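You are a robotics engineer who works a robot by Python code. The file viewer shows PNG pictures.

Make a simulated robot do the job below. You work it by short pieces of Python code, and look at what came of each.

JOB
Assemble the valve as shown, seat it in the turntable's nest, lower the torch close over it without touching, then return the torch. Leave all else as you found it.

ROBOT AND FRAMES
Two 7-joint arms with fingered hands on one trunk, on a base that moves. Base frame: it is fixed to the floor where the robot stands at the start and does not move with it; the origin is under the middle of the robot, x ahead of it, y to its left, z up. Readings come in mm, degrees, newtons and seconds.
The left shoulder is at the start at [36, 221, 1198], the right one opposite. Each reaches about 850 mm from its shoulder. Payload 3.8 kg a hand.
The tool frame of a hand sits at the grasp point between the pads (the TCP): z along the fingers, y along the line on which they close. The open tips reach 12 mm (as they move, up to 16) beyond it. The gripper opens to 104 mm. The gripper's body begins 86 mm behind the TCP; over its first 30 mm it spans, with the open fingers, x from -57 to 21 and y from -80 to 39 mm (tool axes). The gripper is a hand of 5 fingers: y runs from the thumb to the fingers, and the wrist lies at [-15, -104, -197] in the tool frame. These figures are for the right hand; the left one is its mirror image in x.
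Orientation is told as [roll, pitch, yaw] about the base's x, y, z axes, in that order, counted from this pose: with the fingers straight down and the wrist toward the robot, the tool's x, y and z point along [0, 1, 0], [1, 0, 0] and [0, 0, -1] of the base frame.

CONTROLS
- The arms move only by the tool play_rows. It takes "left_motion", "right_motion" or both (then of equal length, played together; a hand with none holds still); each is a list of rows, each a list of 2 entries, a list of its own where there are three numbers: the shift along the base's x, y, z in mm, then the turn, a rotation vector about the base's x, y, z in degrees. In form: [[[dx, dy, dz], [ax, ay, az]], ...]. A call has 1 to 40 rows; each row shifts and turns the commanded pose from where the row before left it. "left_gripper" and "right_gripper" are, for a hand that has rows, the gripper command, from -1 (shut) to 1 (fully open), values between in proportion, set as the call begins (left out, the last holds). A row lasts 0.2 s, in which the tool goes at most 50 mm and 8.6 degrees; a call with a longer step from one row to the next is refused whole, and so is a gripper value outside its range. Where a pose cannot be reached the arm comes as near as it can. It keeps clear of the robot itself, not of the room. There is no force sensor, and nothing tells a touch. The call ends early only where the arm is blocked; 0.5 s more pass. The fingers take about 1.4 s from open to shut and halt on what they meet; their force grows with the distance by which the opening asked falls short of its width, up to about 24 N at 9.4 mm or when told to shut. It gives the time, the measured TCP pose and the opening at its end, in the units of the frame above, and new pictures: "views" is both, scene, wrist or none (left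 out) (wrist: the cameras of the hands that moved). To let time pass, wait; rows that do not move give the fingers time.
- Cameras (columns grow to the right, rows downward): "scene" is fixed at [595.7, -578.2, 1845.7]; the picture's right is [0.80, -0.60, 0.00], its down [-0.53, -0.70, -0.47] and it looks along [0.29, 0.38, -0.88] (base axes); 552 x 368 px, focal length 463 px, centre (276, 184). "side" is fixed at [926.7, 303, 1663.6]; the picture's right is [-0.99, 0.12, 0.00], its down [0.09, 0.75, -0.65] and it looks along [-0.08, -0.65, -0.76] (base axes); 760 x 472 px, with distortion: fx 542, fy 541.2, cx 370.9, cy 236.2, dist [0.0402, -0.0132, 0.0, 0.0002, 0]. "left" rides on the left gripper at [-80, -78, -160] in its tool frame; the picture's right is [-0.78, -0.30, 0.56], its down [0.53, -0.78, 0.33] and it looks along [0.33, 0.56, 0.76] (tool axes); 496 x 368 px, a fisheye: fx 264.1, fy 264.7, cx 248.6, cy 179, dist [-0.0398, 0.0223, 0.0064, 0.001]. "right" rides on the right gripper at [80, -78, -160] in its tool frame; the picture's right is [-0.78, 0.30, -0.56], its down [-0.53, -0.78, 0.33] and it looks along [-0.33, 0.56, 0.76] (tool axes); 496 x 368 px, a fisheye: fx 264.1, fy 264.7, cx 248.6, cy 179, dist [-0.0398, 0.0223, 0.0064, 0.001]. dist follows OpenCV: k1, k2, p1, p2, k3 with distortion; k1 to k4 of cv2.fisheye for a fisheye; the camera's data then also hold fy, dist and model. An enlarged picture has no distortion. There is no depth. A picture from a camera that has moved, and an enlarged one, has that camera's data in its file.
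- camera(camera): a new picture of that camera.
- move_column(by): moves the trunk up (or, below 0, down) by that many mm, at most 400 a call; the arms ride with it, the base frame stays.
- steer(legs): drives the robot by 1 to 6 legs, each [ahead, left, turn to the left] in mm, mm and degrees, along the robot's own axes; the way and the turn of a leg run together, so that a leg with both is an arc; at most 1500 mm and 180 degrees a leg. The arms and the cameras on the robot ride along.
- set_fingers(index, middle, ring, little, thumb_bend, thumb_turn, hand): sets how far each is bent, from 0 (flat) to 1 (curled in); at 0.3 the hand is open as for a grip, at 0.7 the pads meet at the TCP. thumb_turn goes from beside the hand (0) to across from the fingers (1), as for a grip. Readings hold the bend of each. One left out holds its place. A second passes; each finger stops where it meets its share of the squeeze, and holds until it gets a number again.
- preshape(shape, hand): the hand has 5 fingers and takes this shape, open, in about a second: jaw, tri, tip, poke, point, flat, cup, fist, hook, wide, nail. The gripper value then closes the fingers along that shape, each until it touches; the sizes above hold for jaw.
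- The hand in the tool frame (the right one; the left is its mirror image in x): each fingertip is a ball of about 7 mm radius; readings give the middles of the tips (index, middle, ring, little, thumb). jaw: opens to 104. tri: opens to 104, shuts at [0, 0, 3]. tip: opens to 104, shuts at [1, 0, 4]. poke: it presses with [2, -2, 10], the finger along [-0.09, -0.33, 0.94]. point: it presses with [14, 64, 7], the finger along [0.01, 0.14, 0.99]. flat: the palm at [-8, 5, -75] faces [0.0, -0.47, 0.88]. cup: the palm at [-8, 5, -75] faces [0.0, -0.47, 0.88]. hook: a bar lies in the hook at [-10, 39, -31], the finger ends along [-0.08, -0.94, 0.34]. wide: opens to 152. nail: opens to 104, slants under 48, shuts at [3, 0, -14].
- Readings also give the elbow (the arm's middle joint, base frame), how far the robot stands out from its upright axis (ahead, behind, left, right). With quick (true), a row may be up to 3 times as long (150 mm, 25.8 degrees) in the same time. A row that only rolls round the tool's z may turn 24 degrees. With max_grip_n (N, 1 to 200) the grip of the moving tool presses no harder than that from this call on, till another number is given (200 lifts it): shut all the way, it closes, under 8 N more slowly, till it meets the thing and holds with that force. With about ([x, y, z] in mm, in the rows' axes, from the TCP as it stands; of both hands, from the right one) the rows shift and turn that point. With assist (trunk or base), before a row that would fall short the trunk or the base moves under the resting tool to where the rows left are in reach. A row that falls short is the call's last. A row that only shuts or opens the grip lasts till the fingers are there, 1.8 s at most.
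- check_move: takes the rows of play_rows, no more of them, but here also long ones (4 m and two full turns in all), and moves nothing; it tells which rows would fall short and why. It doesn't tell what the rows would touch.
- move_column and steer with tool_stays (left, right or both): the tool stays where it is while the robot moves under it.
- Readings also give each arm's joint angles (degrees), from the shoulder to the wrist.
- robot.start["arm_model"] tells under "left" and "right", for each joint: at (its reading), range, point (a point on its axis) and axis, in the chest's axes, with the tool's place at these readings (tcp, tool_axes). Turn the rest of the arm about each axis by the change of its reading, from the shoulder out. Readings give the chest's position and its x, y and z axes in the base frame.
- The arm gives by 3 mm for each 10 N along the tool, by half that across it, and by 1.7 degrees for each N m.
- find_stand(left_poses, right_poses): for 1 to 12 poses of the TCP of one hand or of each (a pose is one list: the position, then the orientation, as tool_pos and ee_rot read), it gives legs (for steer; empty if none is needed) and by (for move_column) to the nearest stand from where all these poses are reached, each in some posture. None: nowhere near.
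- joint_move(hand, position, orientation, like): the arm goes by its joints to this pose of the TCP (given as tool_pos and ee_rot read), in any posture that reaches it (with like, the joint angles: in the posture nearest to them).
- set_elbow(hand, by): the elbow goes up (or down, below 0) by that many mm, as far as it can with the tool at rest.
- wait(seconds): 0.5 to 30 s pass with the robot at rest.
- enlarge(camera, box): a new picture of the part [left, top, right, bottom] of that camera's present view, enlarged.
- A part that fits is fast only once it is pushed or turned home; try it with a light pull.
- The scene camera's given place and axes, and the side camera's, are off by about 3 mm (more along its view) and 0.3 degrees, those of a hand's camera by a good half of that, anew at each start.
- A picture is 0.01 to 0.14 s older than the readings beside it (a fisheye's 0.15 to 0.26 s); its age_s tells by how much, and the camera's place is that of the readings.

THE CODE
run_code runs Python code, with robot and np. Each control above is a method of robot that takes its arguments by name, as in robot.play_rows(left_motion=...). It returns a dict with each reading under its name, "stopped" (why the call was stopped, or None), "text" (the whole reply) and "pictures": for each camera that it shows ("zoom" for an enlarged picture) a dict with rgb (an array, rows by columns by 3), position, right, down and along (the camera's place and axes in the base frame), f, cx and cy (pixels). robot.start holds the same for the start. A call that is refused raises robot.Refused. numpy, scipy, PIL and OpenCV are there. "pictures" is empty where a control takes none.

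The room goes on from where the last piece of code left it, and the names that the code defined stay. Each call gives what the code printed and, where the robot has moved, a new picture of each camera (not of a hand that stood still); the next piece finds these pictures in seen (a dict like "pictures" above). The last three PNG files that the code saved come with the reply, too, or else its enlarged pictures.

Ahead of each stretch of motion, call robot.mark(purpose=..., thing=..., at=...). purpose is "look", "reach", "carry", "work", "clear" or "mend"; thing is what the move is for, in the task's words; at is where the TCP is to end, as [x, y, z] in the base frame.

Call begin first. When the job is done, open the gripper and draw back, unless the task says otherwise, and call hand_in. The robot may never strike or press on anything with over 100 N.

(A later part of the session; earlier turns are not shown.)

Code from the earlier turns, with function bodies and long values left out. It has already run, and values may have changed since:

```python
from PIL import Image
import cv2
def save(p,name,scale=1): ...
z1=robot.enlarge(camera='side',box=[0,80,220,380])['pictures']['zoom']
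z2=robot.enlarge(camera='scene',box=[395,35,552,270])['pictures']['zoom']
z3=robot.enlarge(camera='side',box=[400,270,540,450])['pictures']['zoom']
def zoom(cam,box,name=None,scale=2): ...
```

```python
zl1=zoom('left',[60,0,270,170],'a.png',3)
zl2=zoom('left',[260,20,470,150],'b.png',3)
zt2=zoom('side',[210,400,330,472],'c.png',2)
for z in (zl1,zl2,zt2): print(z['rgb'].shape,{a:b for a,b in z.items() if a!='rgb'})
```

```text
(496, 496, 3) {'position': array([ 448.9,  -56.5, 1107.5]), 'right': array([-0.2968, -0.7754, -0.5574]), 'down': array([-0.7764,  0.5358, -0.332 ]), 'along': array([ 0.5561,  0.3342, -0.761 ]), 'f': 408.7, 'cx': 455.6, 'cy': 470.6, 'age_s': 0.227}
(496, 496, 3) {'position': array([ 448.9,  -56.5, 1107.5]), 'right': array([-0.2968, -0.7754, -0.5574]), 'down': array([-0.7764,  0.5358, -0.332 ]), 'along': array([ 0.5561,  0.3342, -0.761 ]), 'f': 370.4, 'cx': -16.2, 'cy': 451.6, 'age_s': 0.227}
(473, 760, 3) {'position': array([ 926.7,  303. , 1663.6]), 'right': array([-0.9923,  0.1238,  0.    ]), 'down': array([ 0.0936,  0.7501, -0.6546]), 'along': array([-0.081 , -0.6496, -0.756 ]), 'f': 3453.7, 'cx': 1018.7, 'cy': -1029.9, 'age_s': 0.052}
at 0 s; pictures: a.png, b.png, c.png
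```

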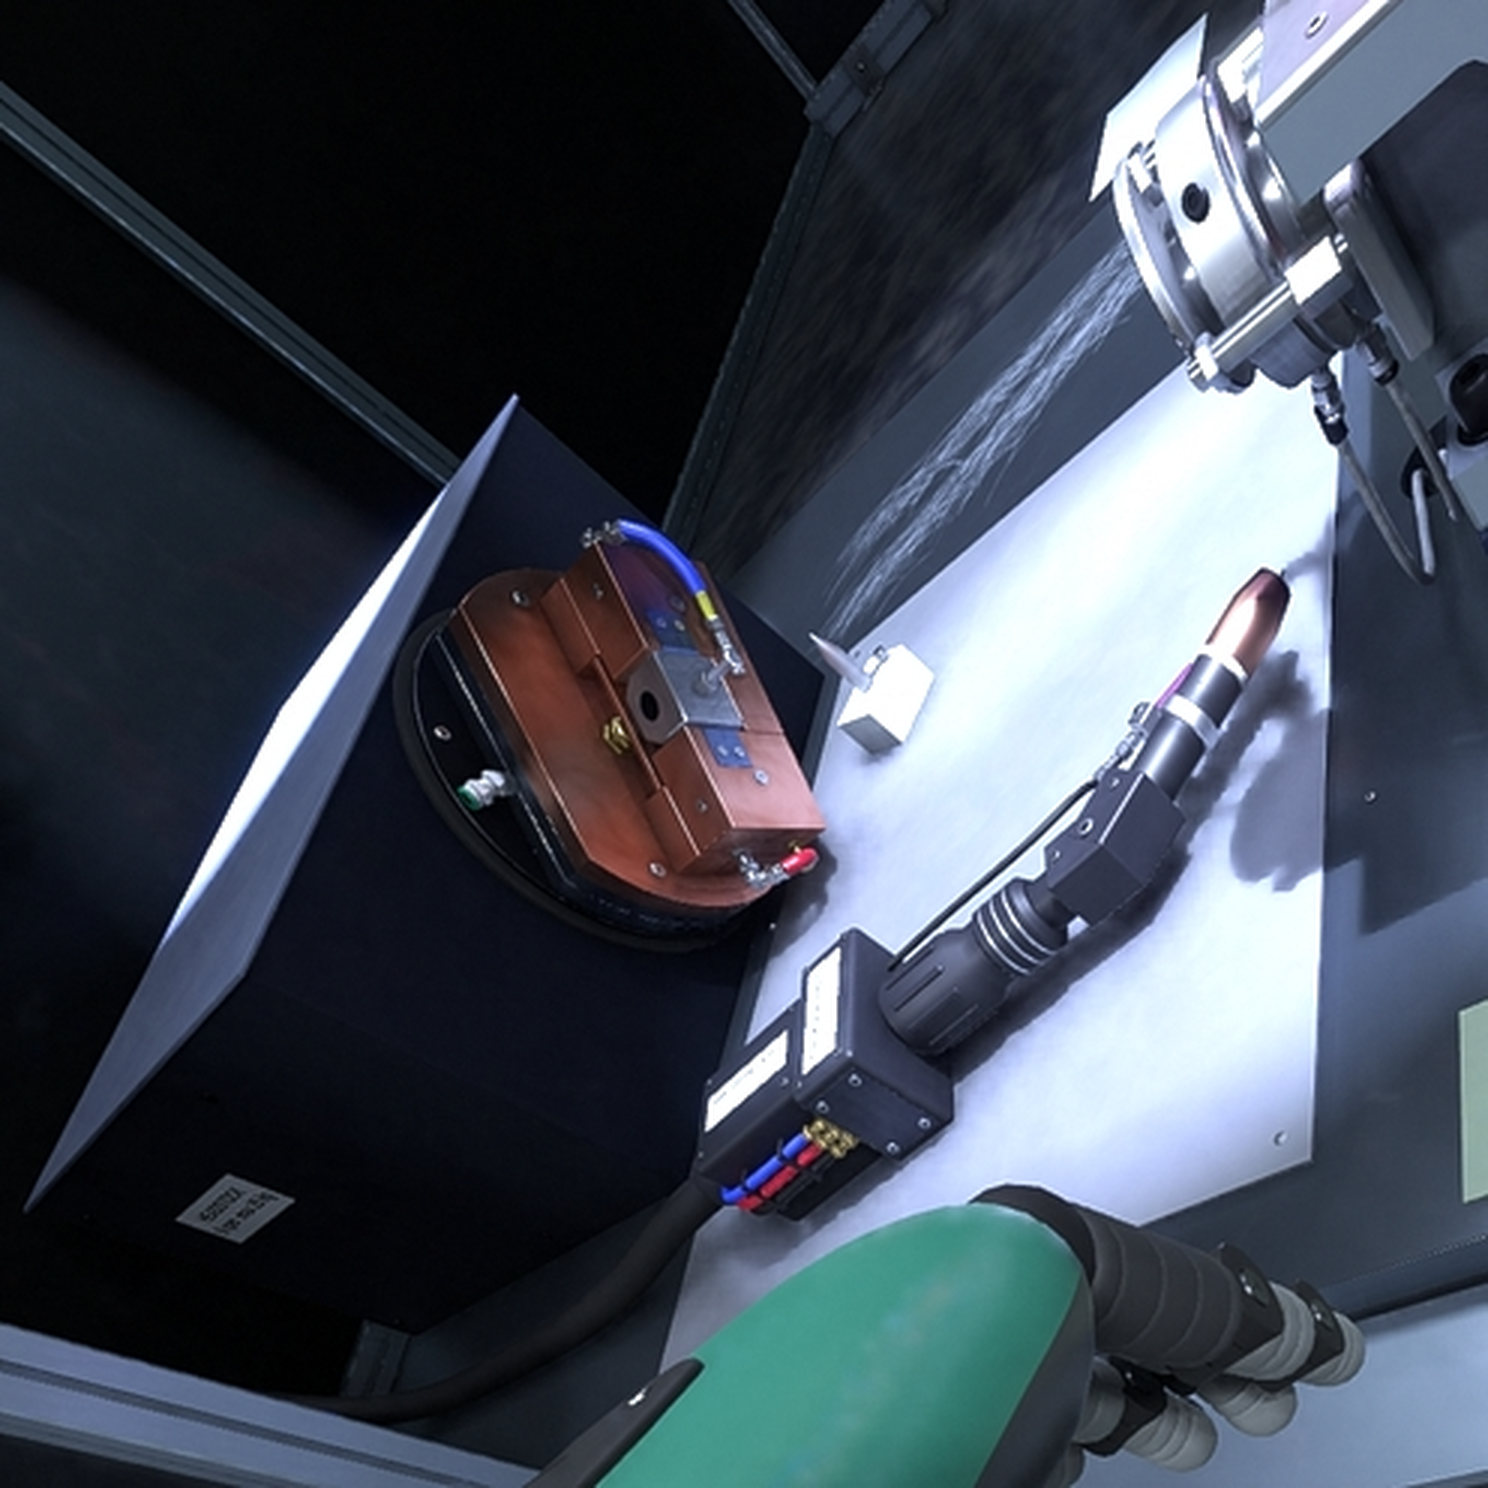

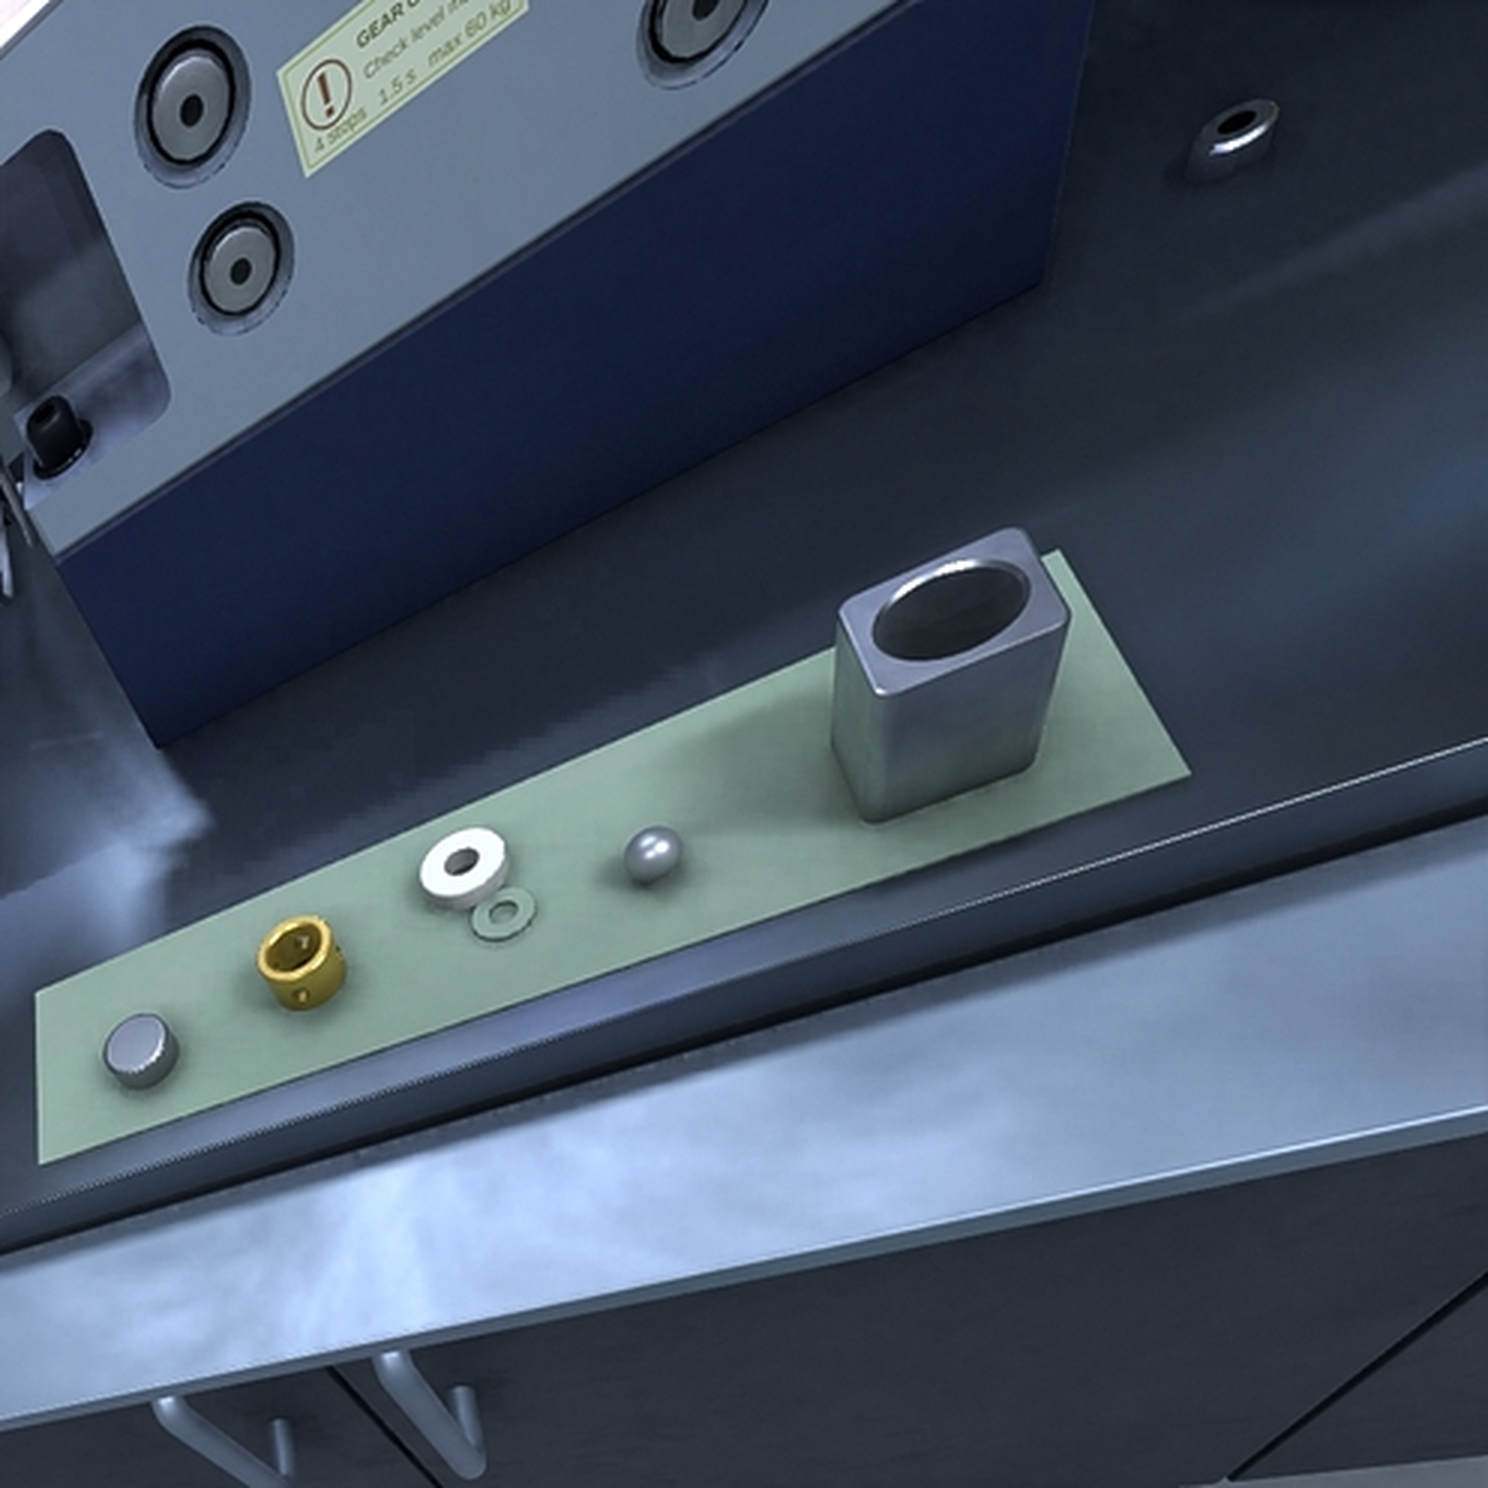

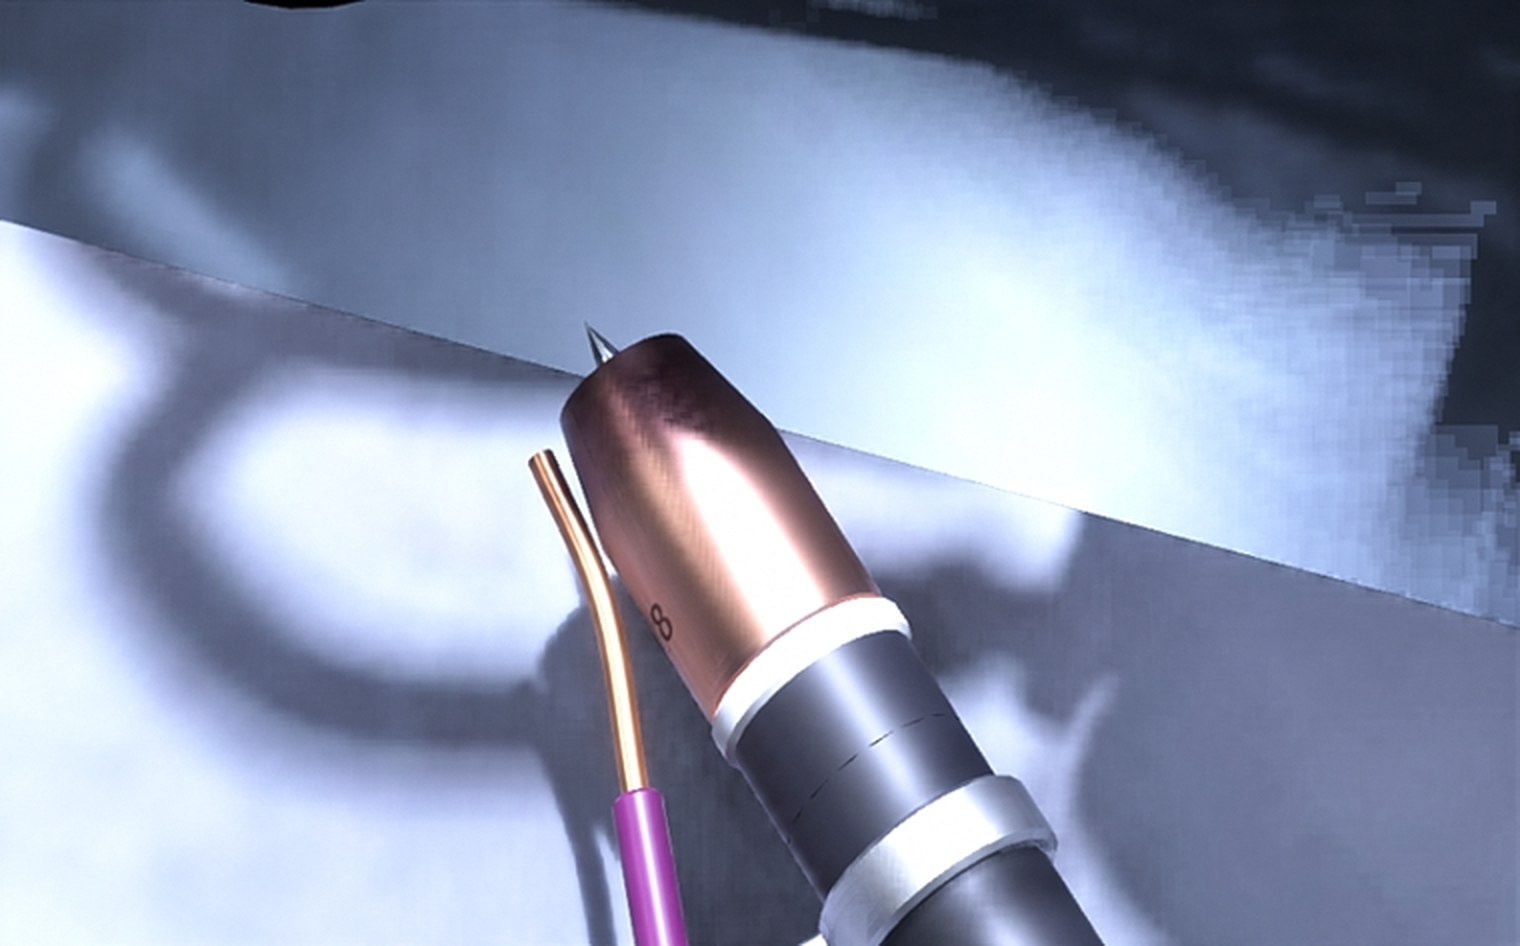

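```python
from scipy.spatial.transform import Rotation as Rot
from scipy.optimize import least_squares
np.set_printoptions(precision=2,suppress=True,linewidth=150)
def axes(p):
    M=np.array([p['right'],p['down'],p['along']],float)
    U,S,Vt=np.linalg.svd(M); return U@Vt
def ray(p,u,v):
    fx=p['f']; fy=p.get('fy',fx)
    if 'dist' in p and p.get('model')=='fisheye':
        K=np.array([[fx,0,p['cx']],[0,fy,p['cy']],[0,0,1.]])
        xy=cv2.fisheye.undistortPoints(np.array([[[u,v]]],float),K,np.array(p['dist'],float))[0,0]
    elif 'dist' in p:
        K=np.array([[fx,0,p['cx']],[0,fy,p['cy']],[0,0,1.]])
        xy=cv2.undistortPoints(np.array([[[u,v]]],float),K,np.array(p['dist'],float))[0,0]
    else: xy=np.array([(u-p['cx'])/fx,(v-p['cy'])/fy])
    d=axes(p).T@np.array([xy[0],xy[1],1.]); return np.array(p['position'],float),d/np.linalg.norm(d)
def proj(p,P):
    P=np.atleast_2d(np.array(P,float)); c=(P-p['position'])@axes(p).T
    fx=p['f']; fy=p.get('fy',fx); x=c[:,0]/c[:,2]; y=c[:,1]/c[:,2]
    if 'dist' in p and p.get('model')=='fisheye':
        r=np.hypot(c[:,0],c[:,1]); th=np.arctan2(r,c[:,2]); k=p['dist']
        td=th*(1+k[0]*th**2+k[1]*th**4+k[2]*th**6+k[3]*th**8); x=c[:,0]/r*td; y=c[:,1]/r*td
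    elif 'dist' in p:
        k1,k2,p1,p2,k3=p['dist']; r2=x*x+y*y; s=1+k1*r2+k2*r2**2+k3*r2**3
        x,y=x*s+2*p1*x*y+p2*(r2+2*x*x), y*s+p1*(r2+2*y*y)+2*p2*x*y
    return np.c_[fx*x+p['cx'],fy*y+p['cy']]
def tri(obs):
    A=np.zeros((3,3));b=np.zeros(3);rs=[]
    for p,u,v in obs:
        o,d=ray(p,u,v); M=np.eye(3)-np.outer(d,d); A+=M;b+=M@o; rs.append((o,M))
    X=np.linalg.solve(A,b); return X,[round(float(np.linalg.norm(M@(X-o))),2) for o,M in rs]
def onz(p,u,v,z):
    o,d=ray(p,u,v); return o+d*(z-o[2])/d[2]
S0=robot.start['pictures']
print(tri([(z3,822/2,118/2),(zl2,950/3,610/3)]))
print(tri([(z3,736/2,742/2),(zl2,135/3,1045/3)]))
for n,a,b in [('mat1',(690,78),(1059,549)),('mat2',(907,122),(1190,773)),('mat3',(803,921),(39,1164)),('mat4',(541,854),(36,994))]:
    print(n,tri([(z3,a[0]/2,a[1]/2),(zl2,b[0]/3,b[1]/3)]))
zs=zoom('scene',[150,175,260,305],'a.png',2.5)
zr=zoom('right',[70,0,200,100],'b.png',3)
print(zs['rgb'].shape,zr['rgb'].shape)
```

```text
(array([ 654.57, -240.3 ,  843.79]), [0.56, 0.56])
(array([729.8 , -35.8 , 813.15]), [1.43, 1.43])
mat1 (array([ 684.02, -293.02,  800.38]), [0.3, 0.3])
mat2 (array([ 609.72, -263.46,  800.23]), [0.7, 0.7])
mat3 (array([720.68,  16.31, 803.03]), [1.09, 1.09])
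mat4 (array([794.35, -13.2 , 802.35]), [1.29, 1.29])
(368, 552, 3) (496, 496, 3)
at 0 s; pictures: a.png, b.png
```

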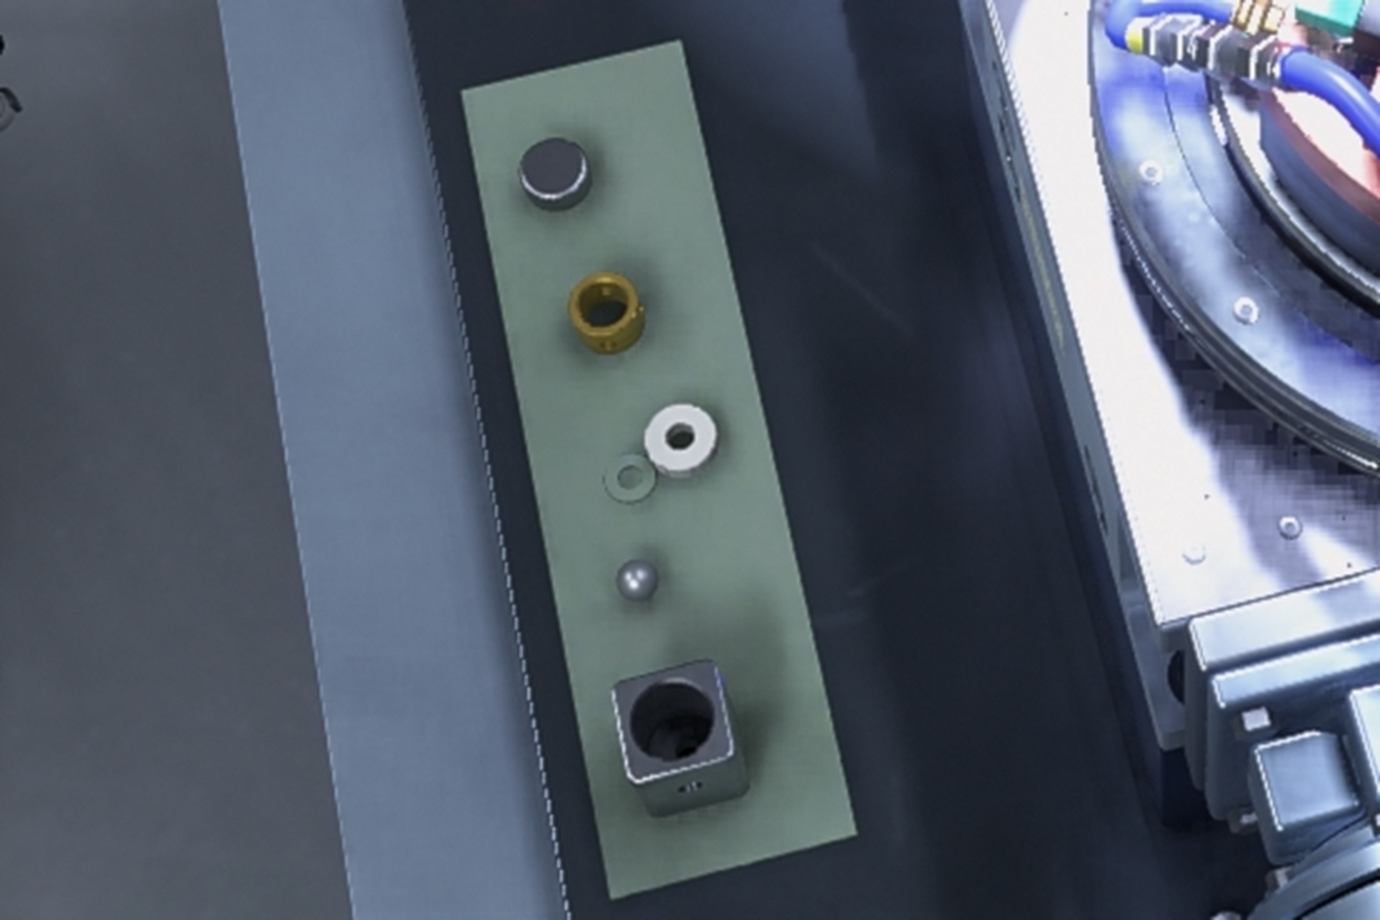

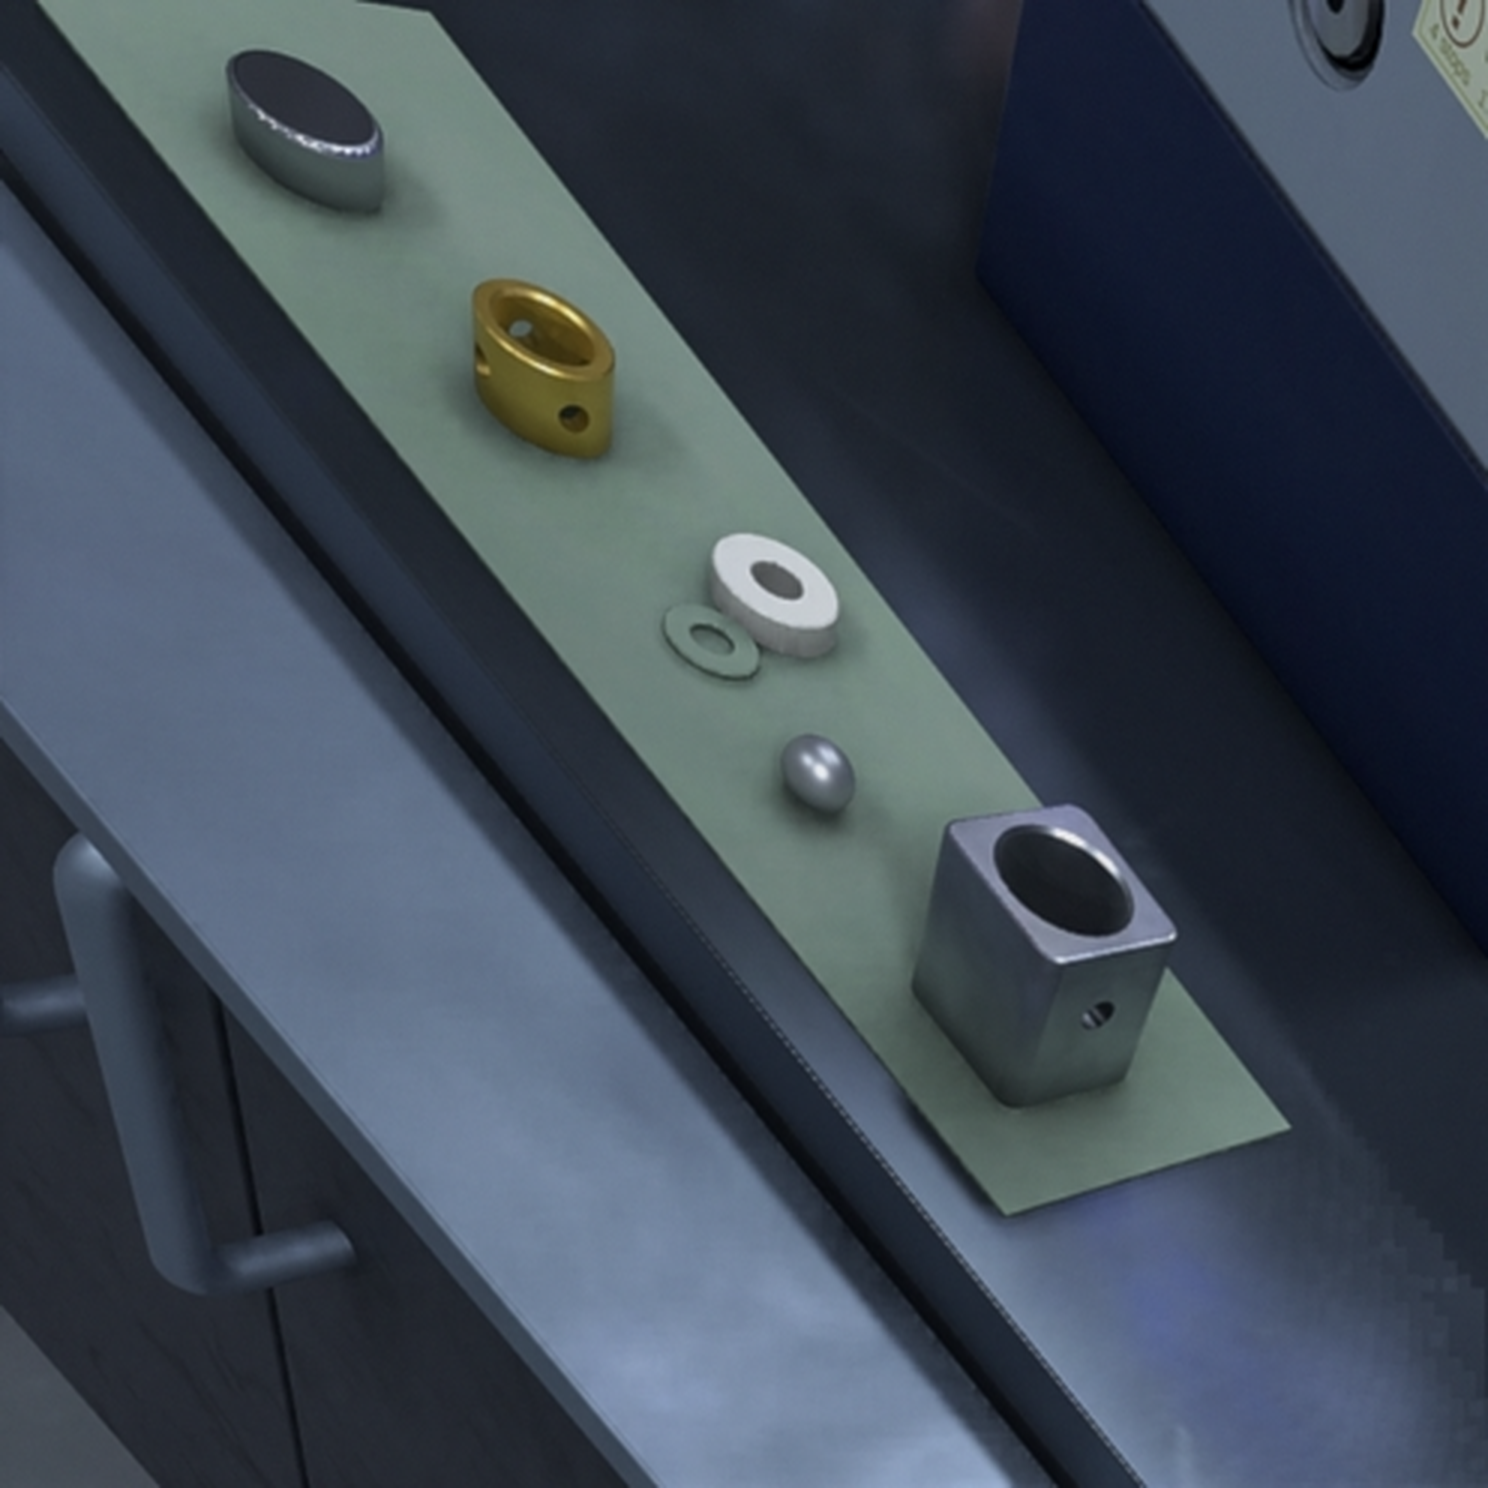

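```python
def zat(cam,P,half,name=None,scale=2,base=None):
    p=base if base is not None else robot.camera(camera=cam)['pictures'][cam]
    u,v=proj(p,P)[0]; H,W=p['rgb'].shape[:2]
    hw=half*(W/H if cam in('scene','side') else 1)
    box=[int(max(0,u-hw)),int(max(0,v-half)),int(min(W,u+hw)),int(min(H,v+half))]
    return zoom(cam,box,name,scale)
Pb=[654,-240,825]
zb_side=zat('side',Pb,30,'a.png',2,S0['side'])
zb_scene=zat('scene',Pb,25,'b.png',2.5,S0['scene'])
zb_left=zat('left',Pb,35,'c.png',2.5,S0['left'])
zb_right=zat('right',Pb,35,None,2.5,S0['right'])
for z in (zb_side,zb_scene,zb_left,zb_right): print(z['rgb'].shape,z['f'],z['cx'],z['cy'])
```

```text
(473, 760, 3) 4263.6 -475.7 -249.7
(368, 552, 3) 3405.1 794.9 -515.2
(496, 496, 3) 776.4 -488.5 762.5
(496, 496, 3) 1149.8 783.5 924.4
at 0 s; pictures: a.png, b.png, c.png
```

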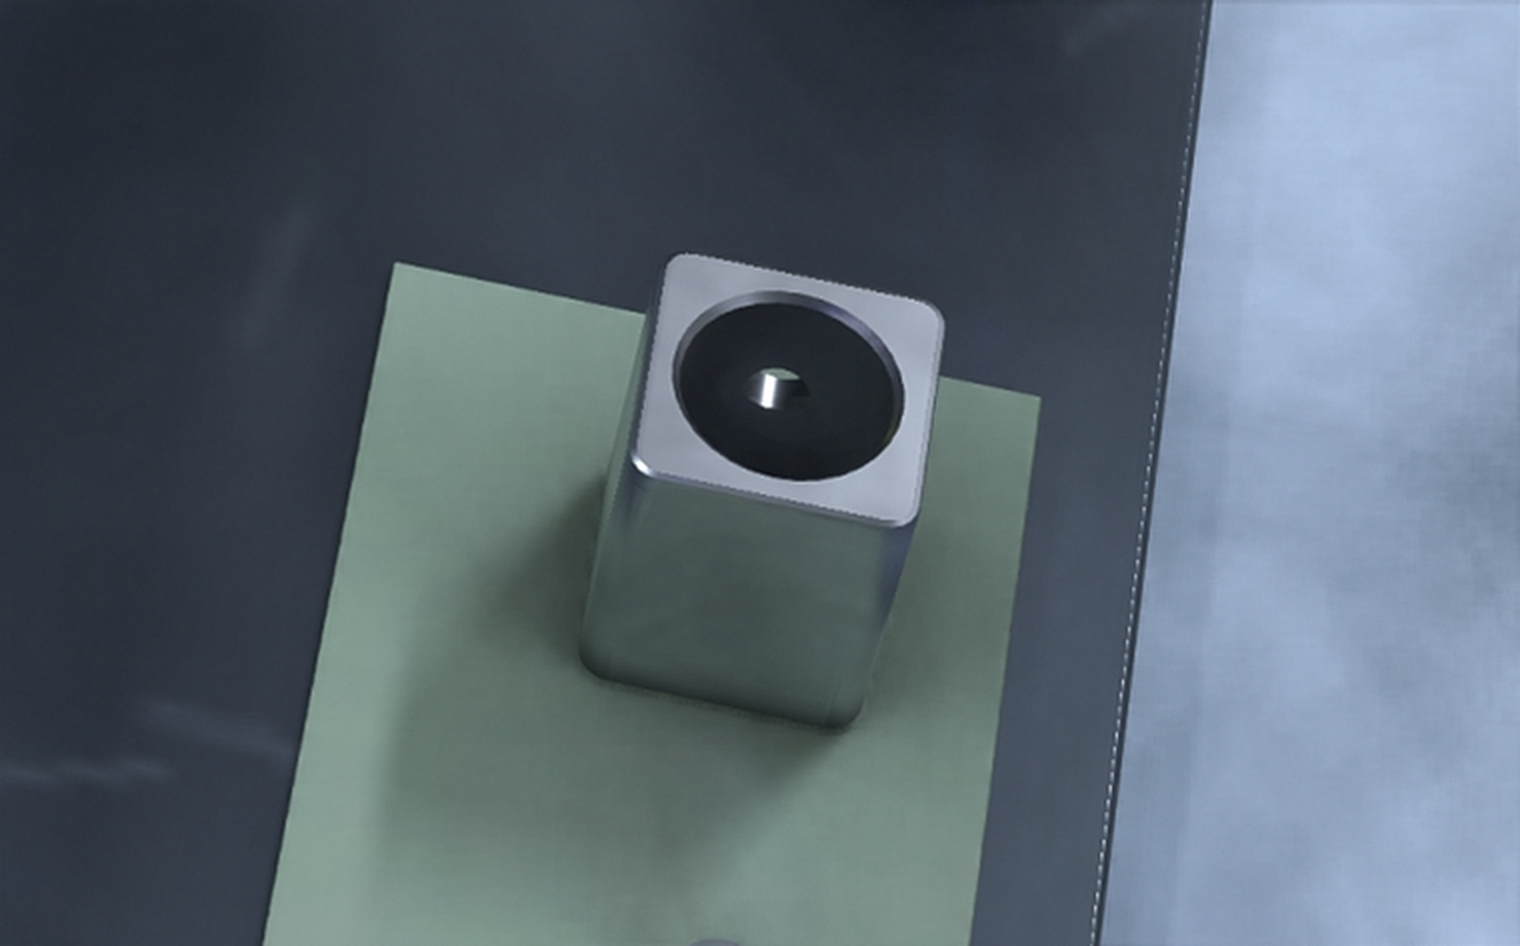

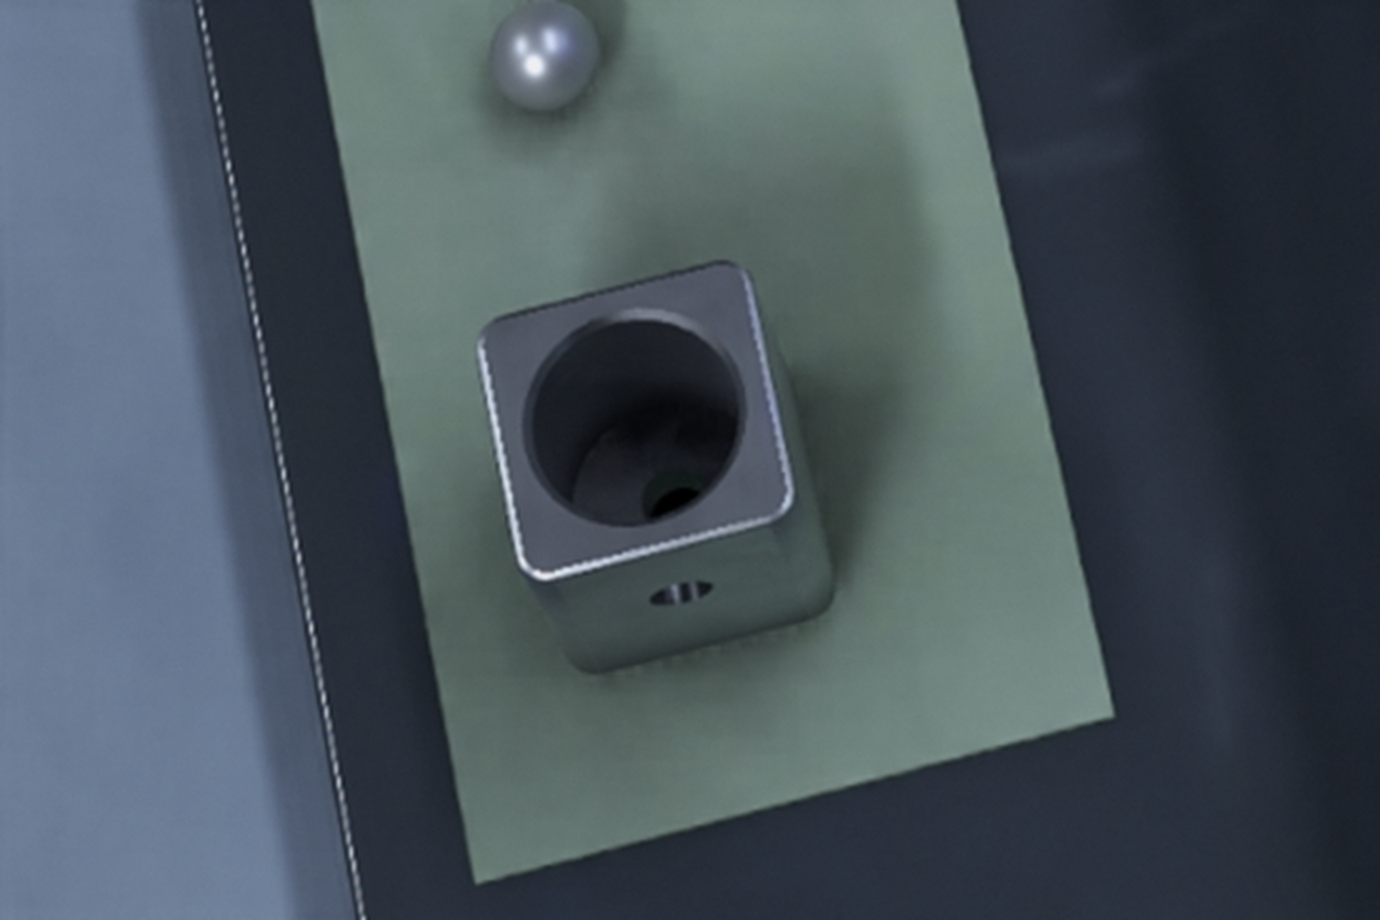

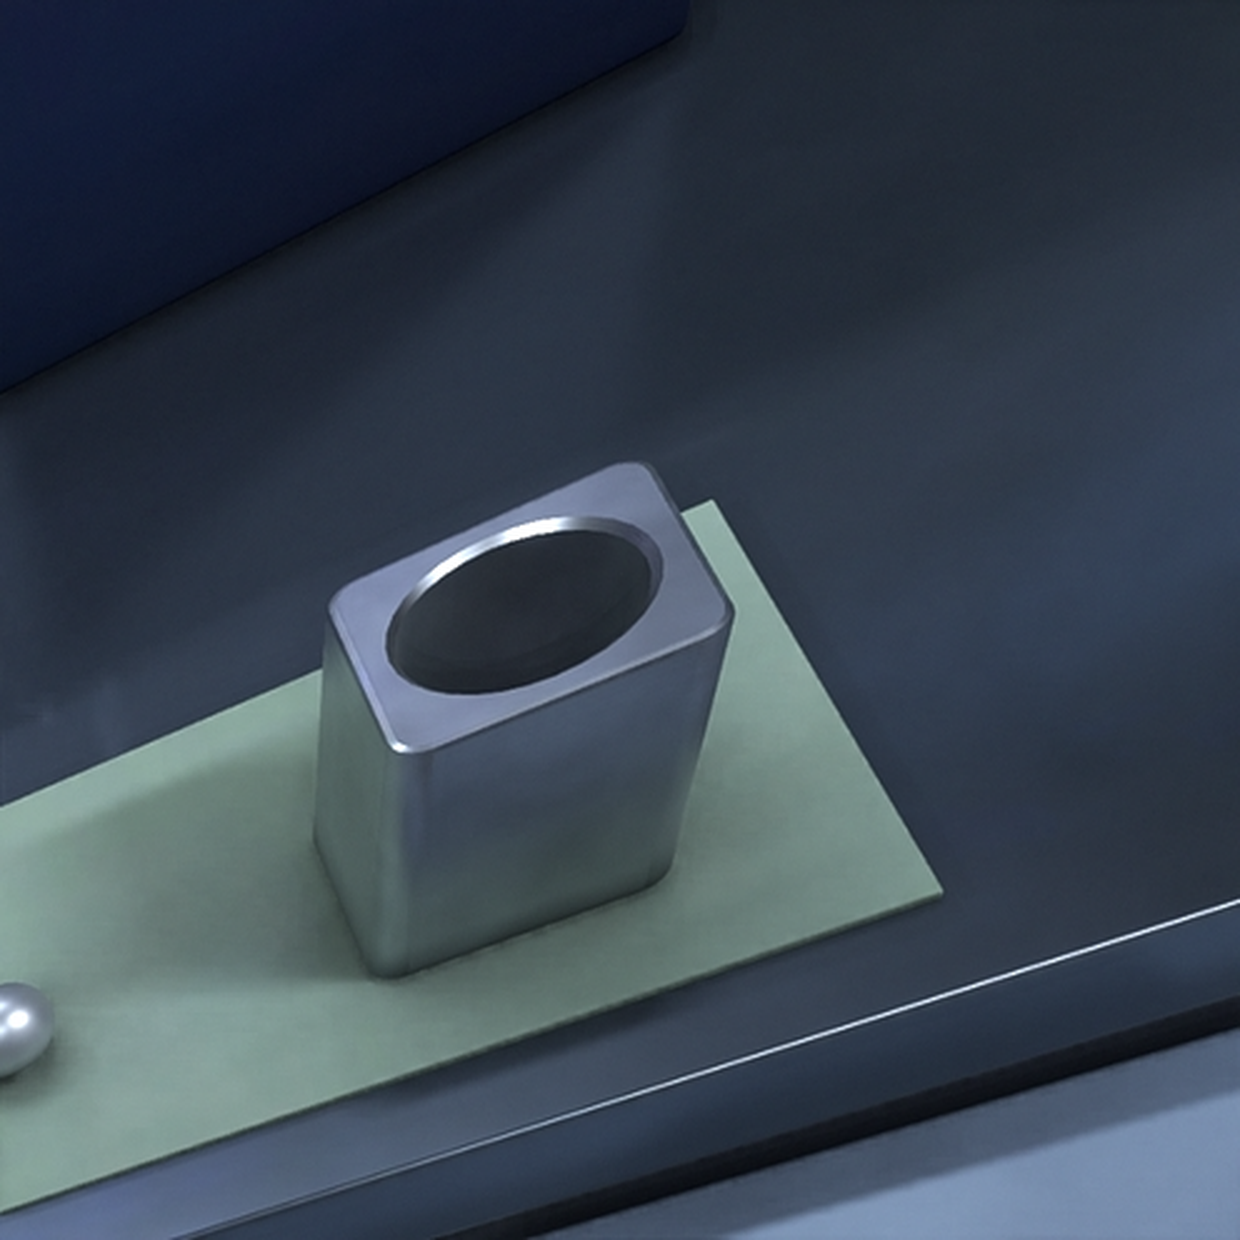

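```python
save(zb_right,'a.png',2.5)
zp_side1=zat('side',[695,-155,806],30,'b.png',2,S0['side'])
zp_side2=zat('side',[722,-62,810],33,'c.png',2,S0['side'])
```

```text
at 0 s; pictures: a.png, b.png, c.png
```

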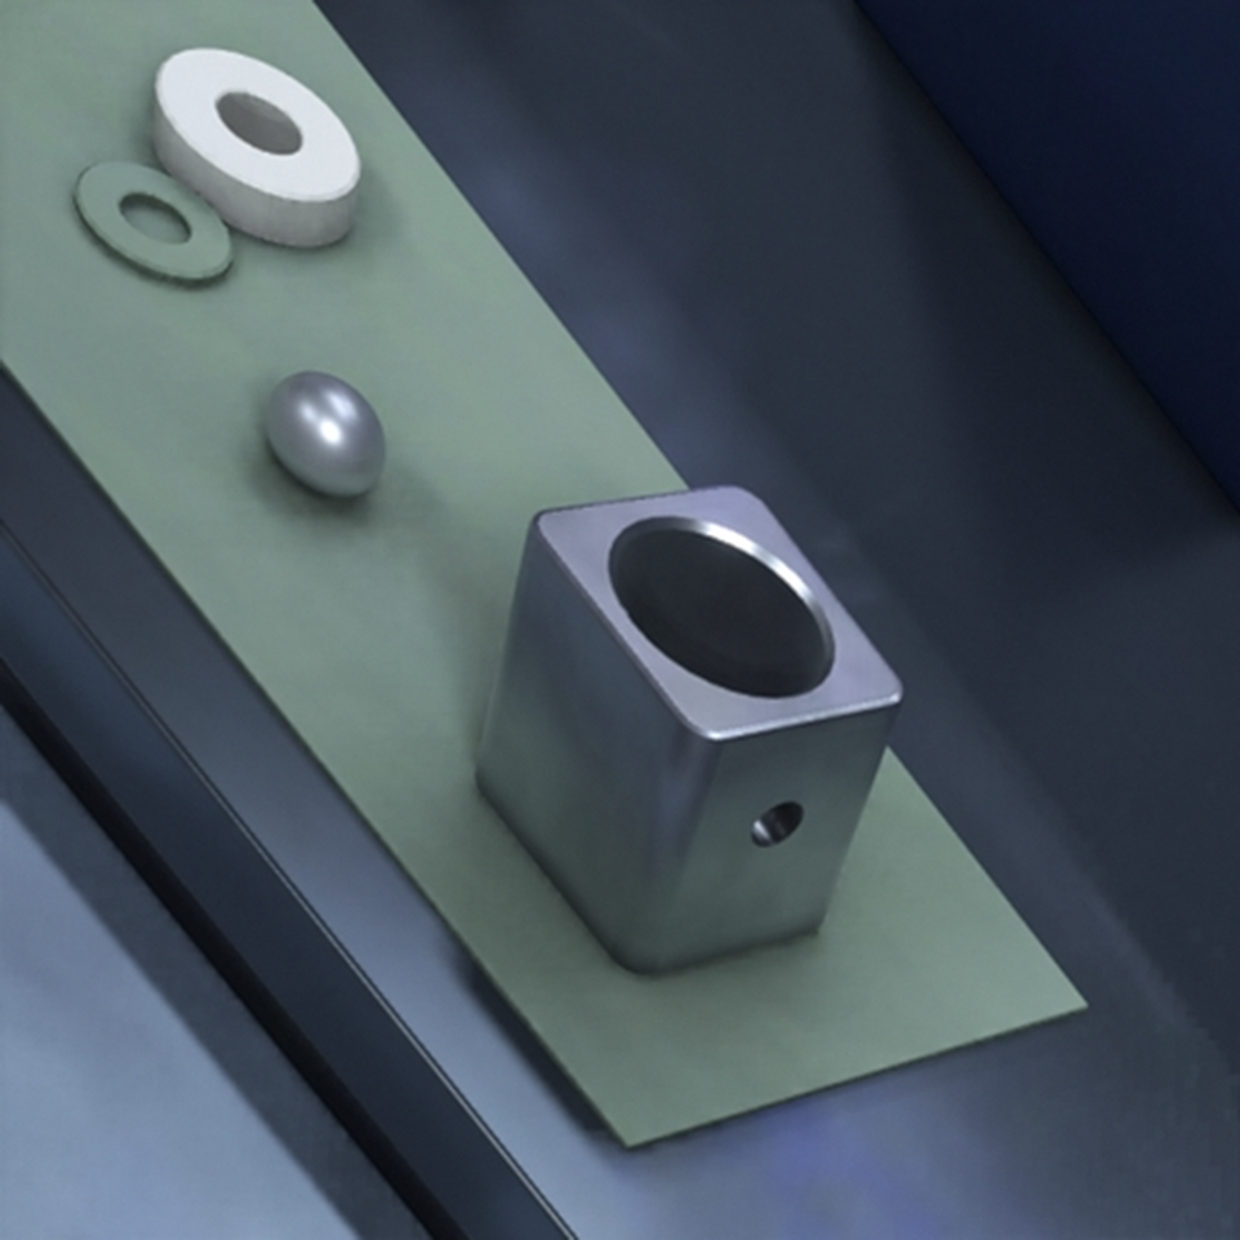

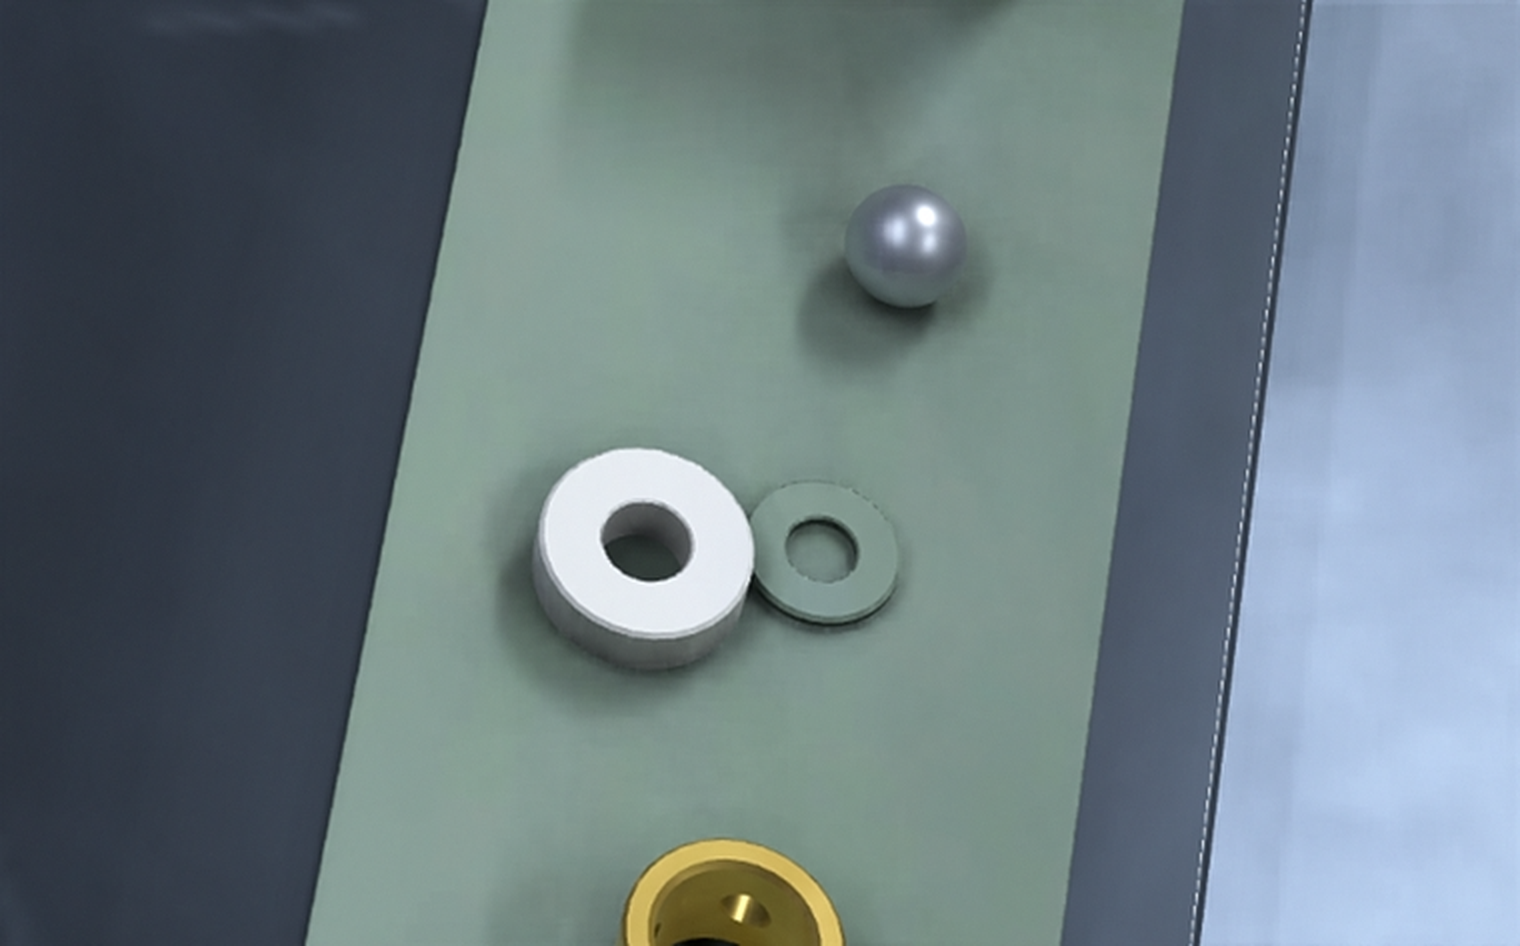

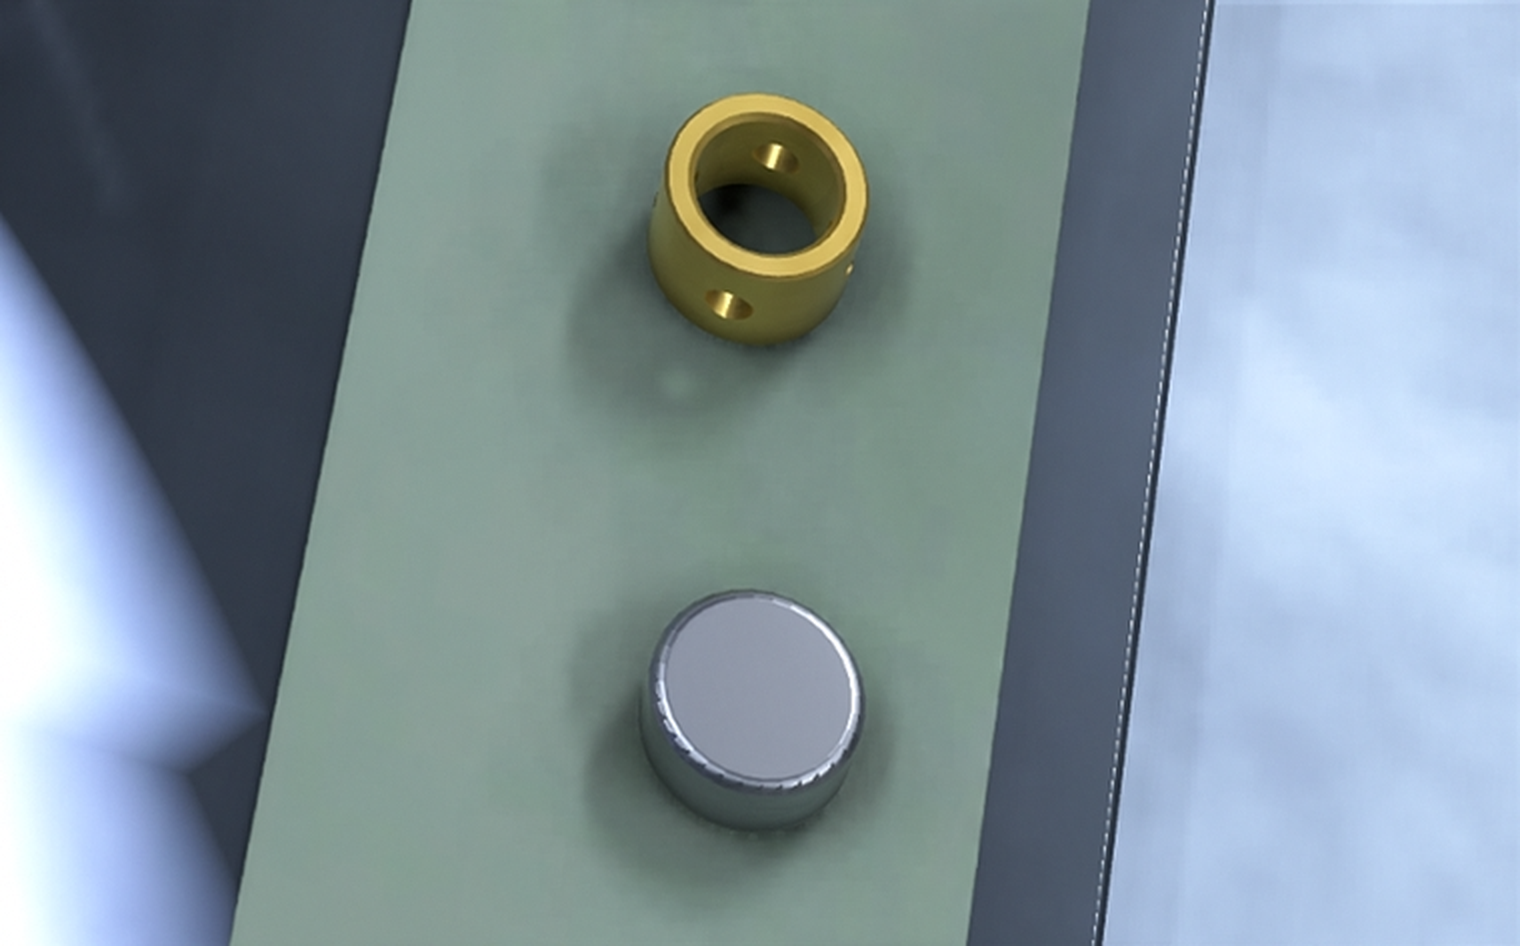

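```python
zp_scene1=zat('scene',[695,-155,806],25,'a.png',2.5,S0['scene'])
zp_scene2=zat('scene',[722,-55,810],25,'b.png',2.5,S0['scene'])
zp_left2=zat('left',[722,-62,810],45,'c.png',2.5,S0['left'])
```

```text
at 0 s; pictures: a.png, b.png, c.png
```

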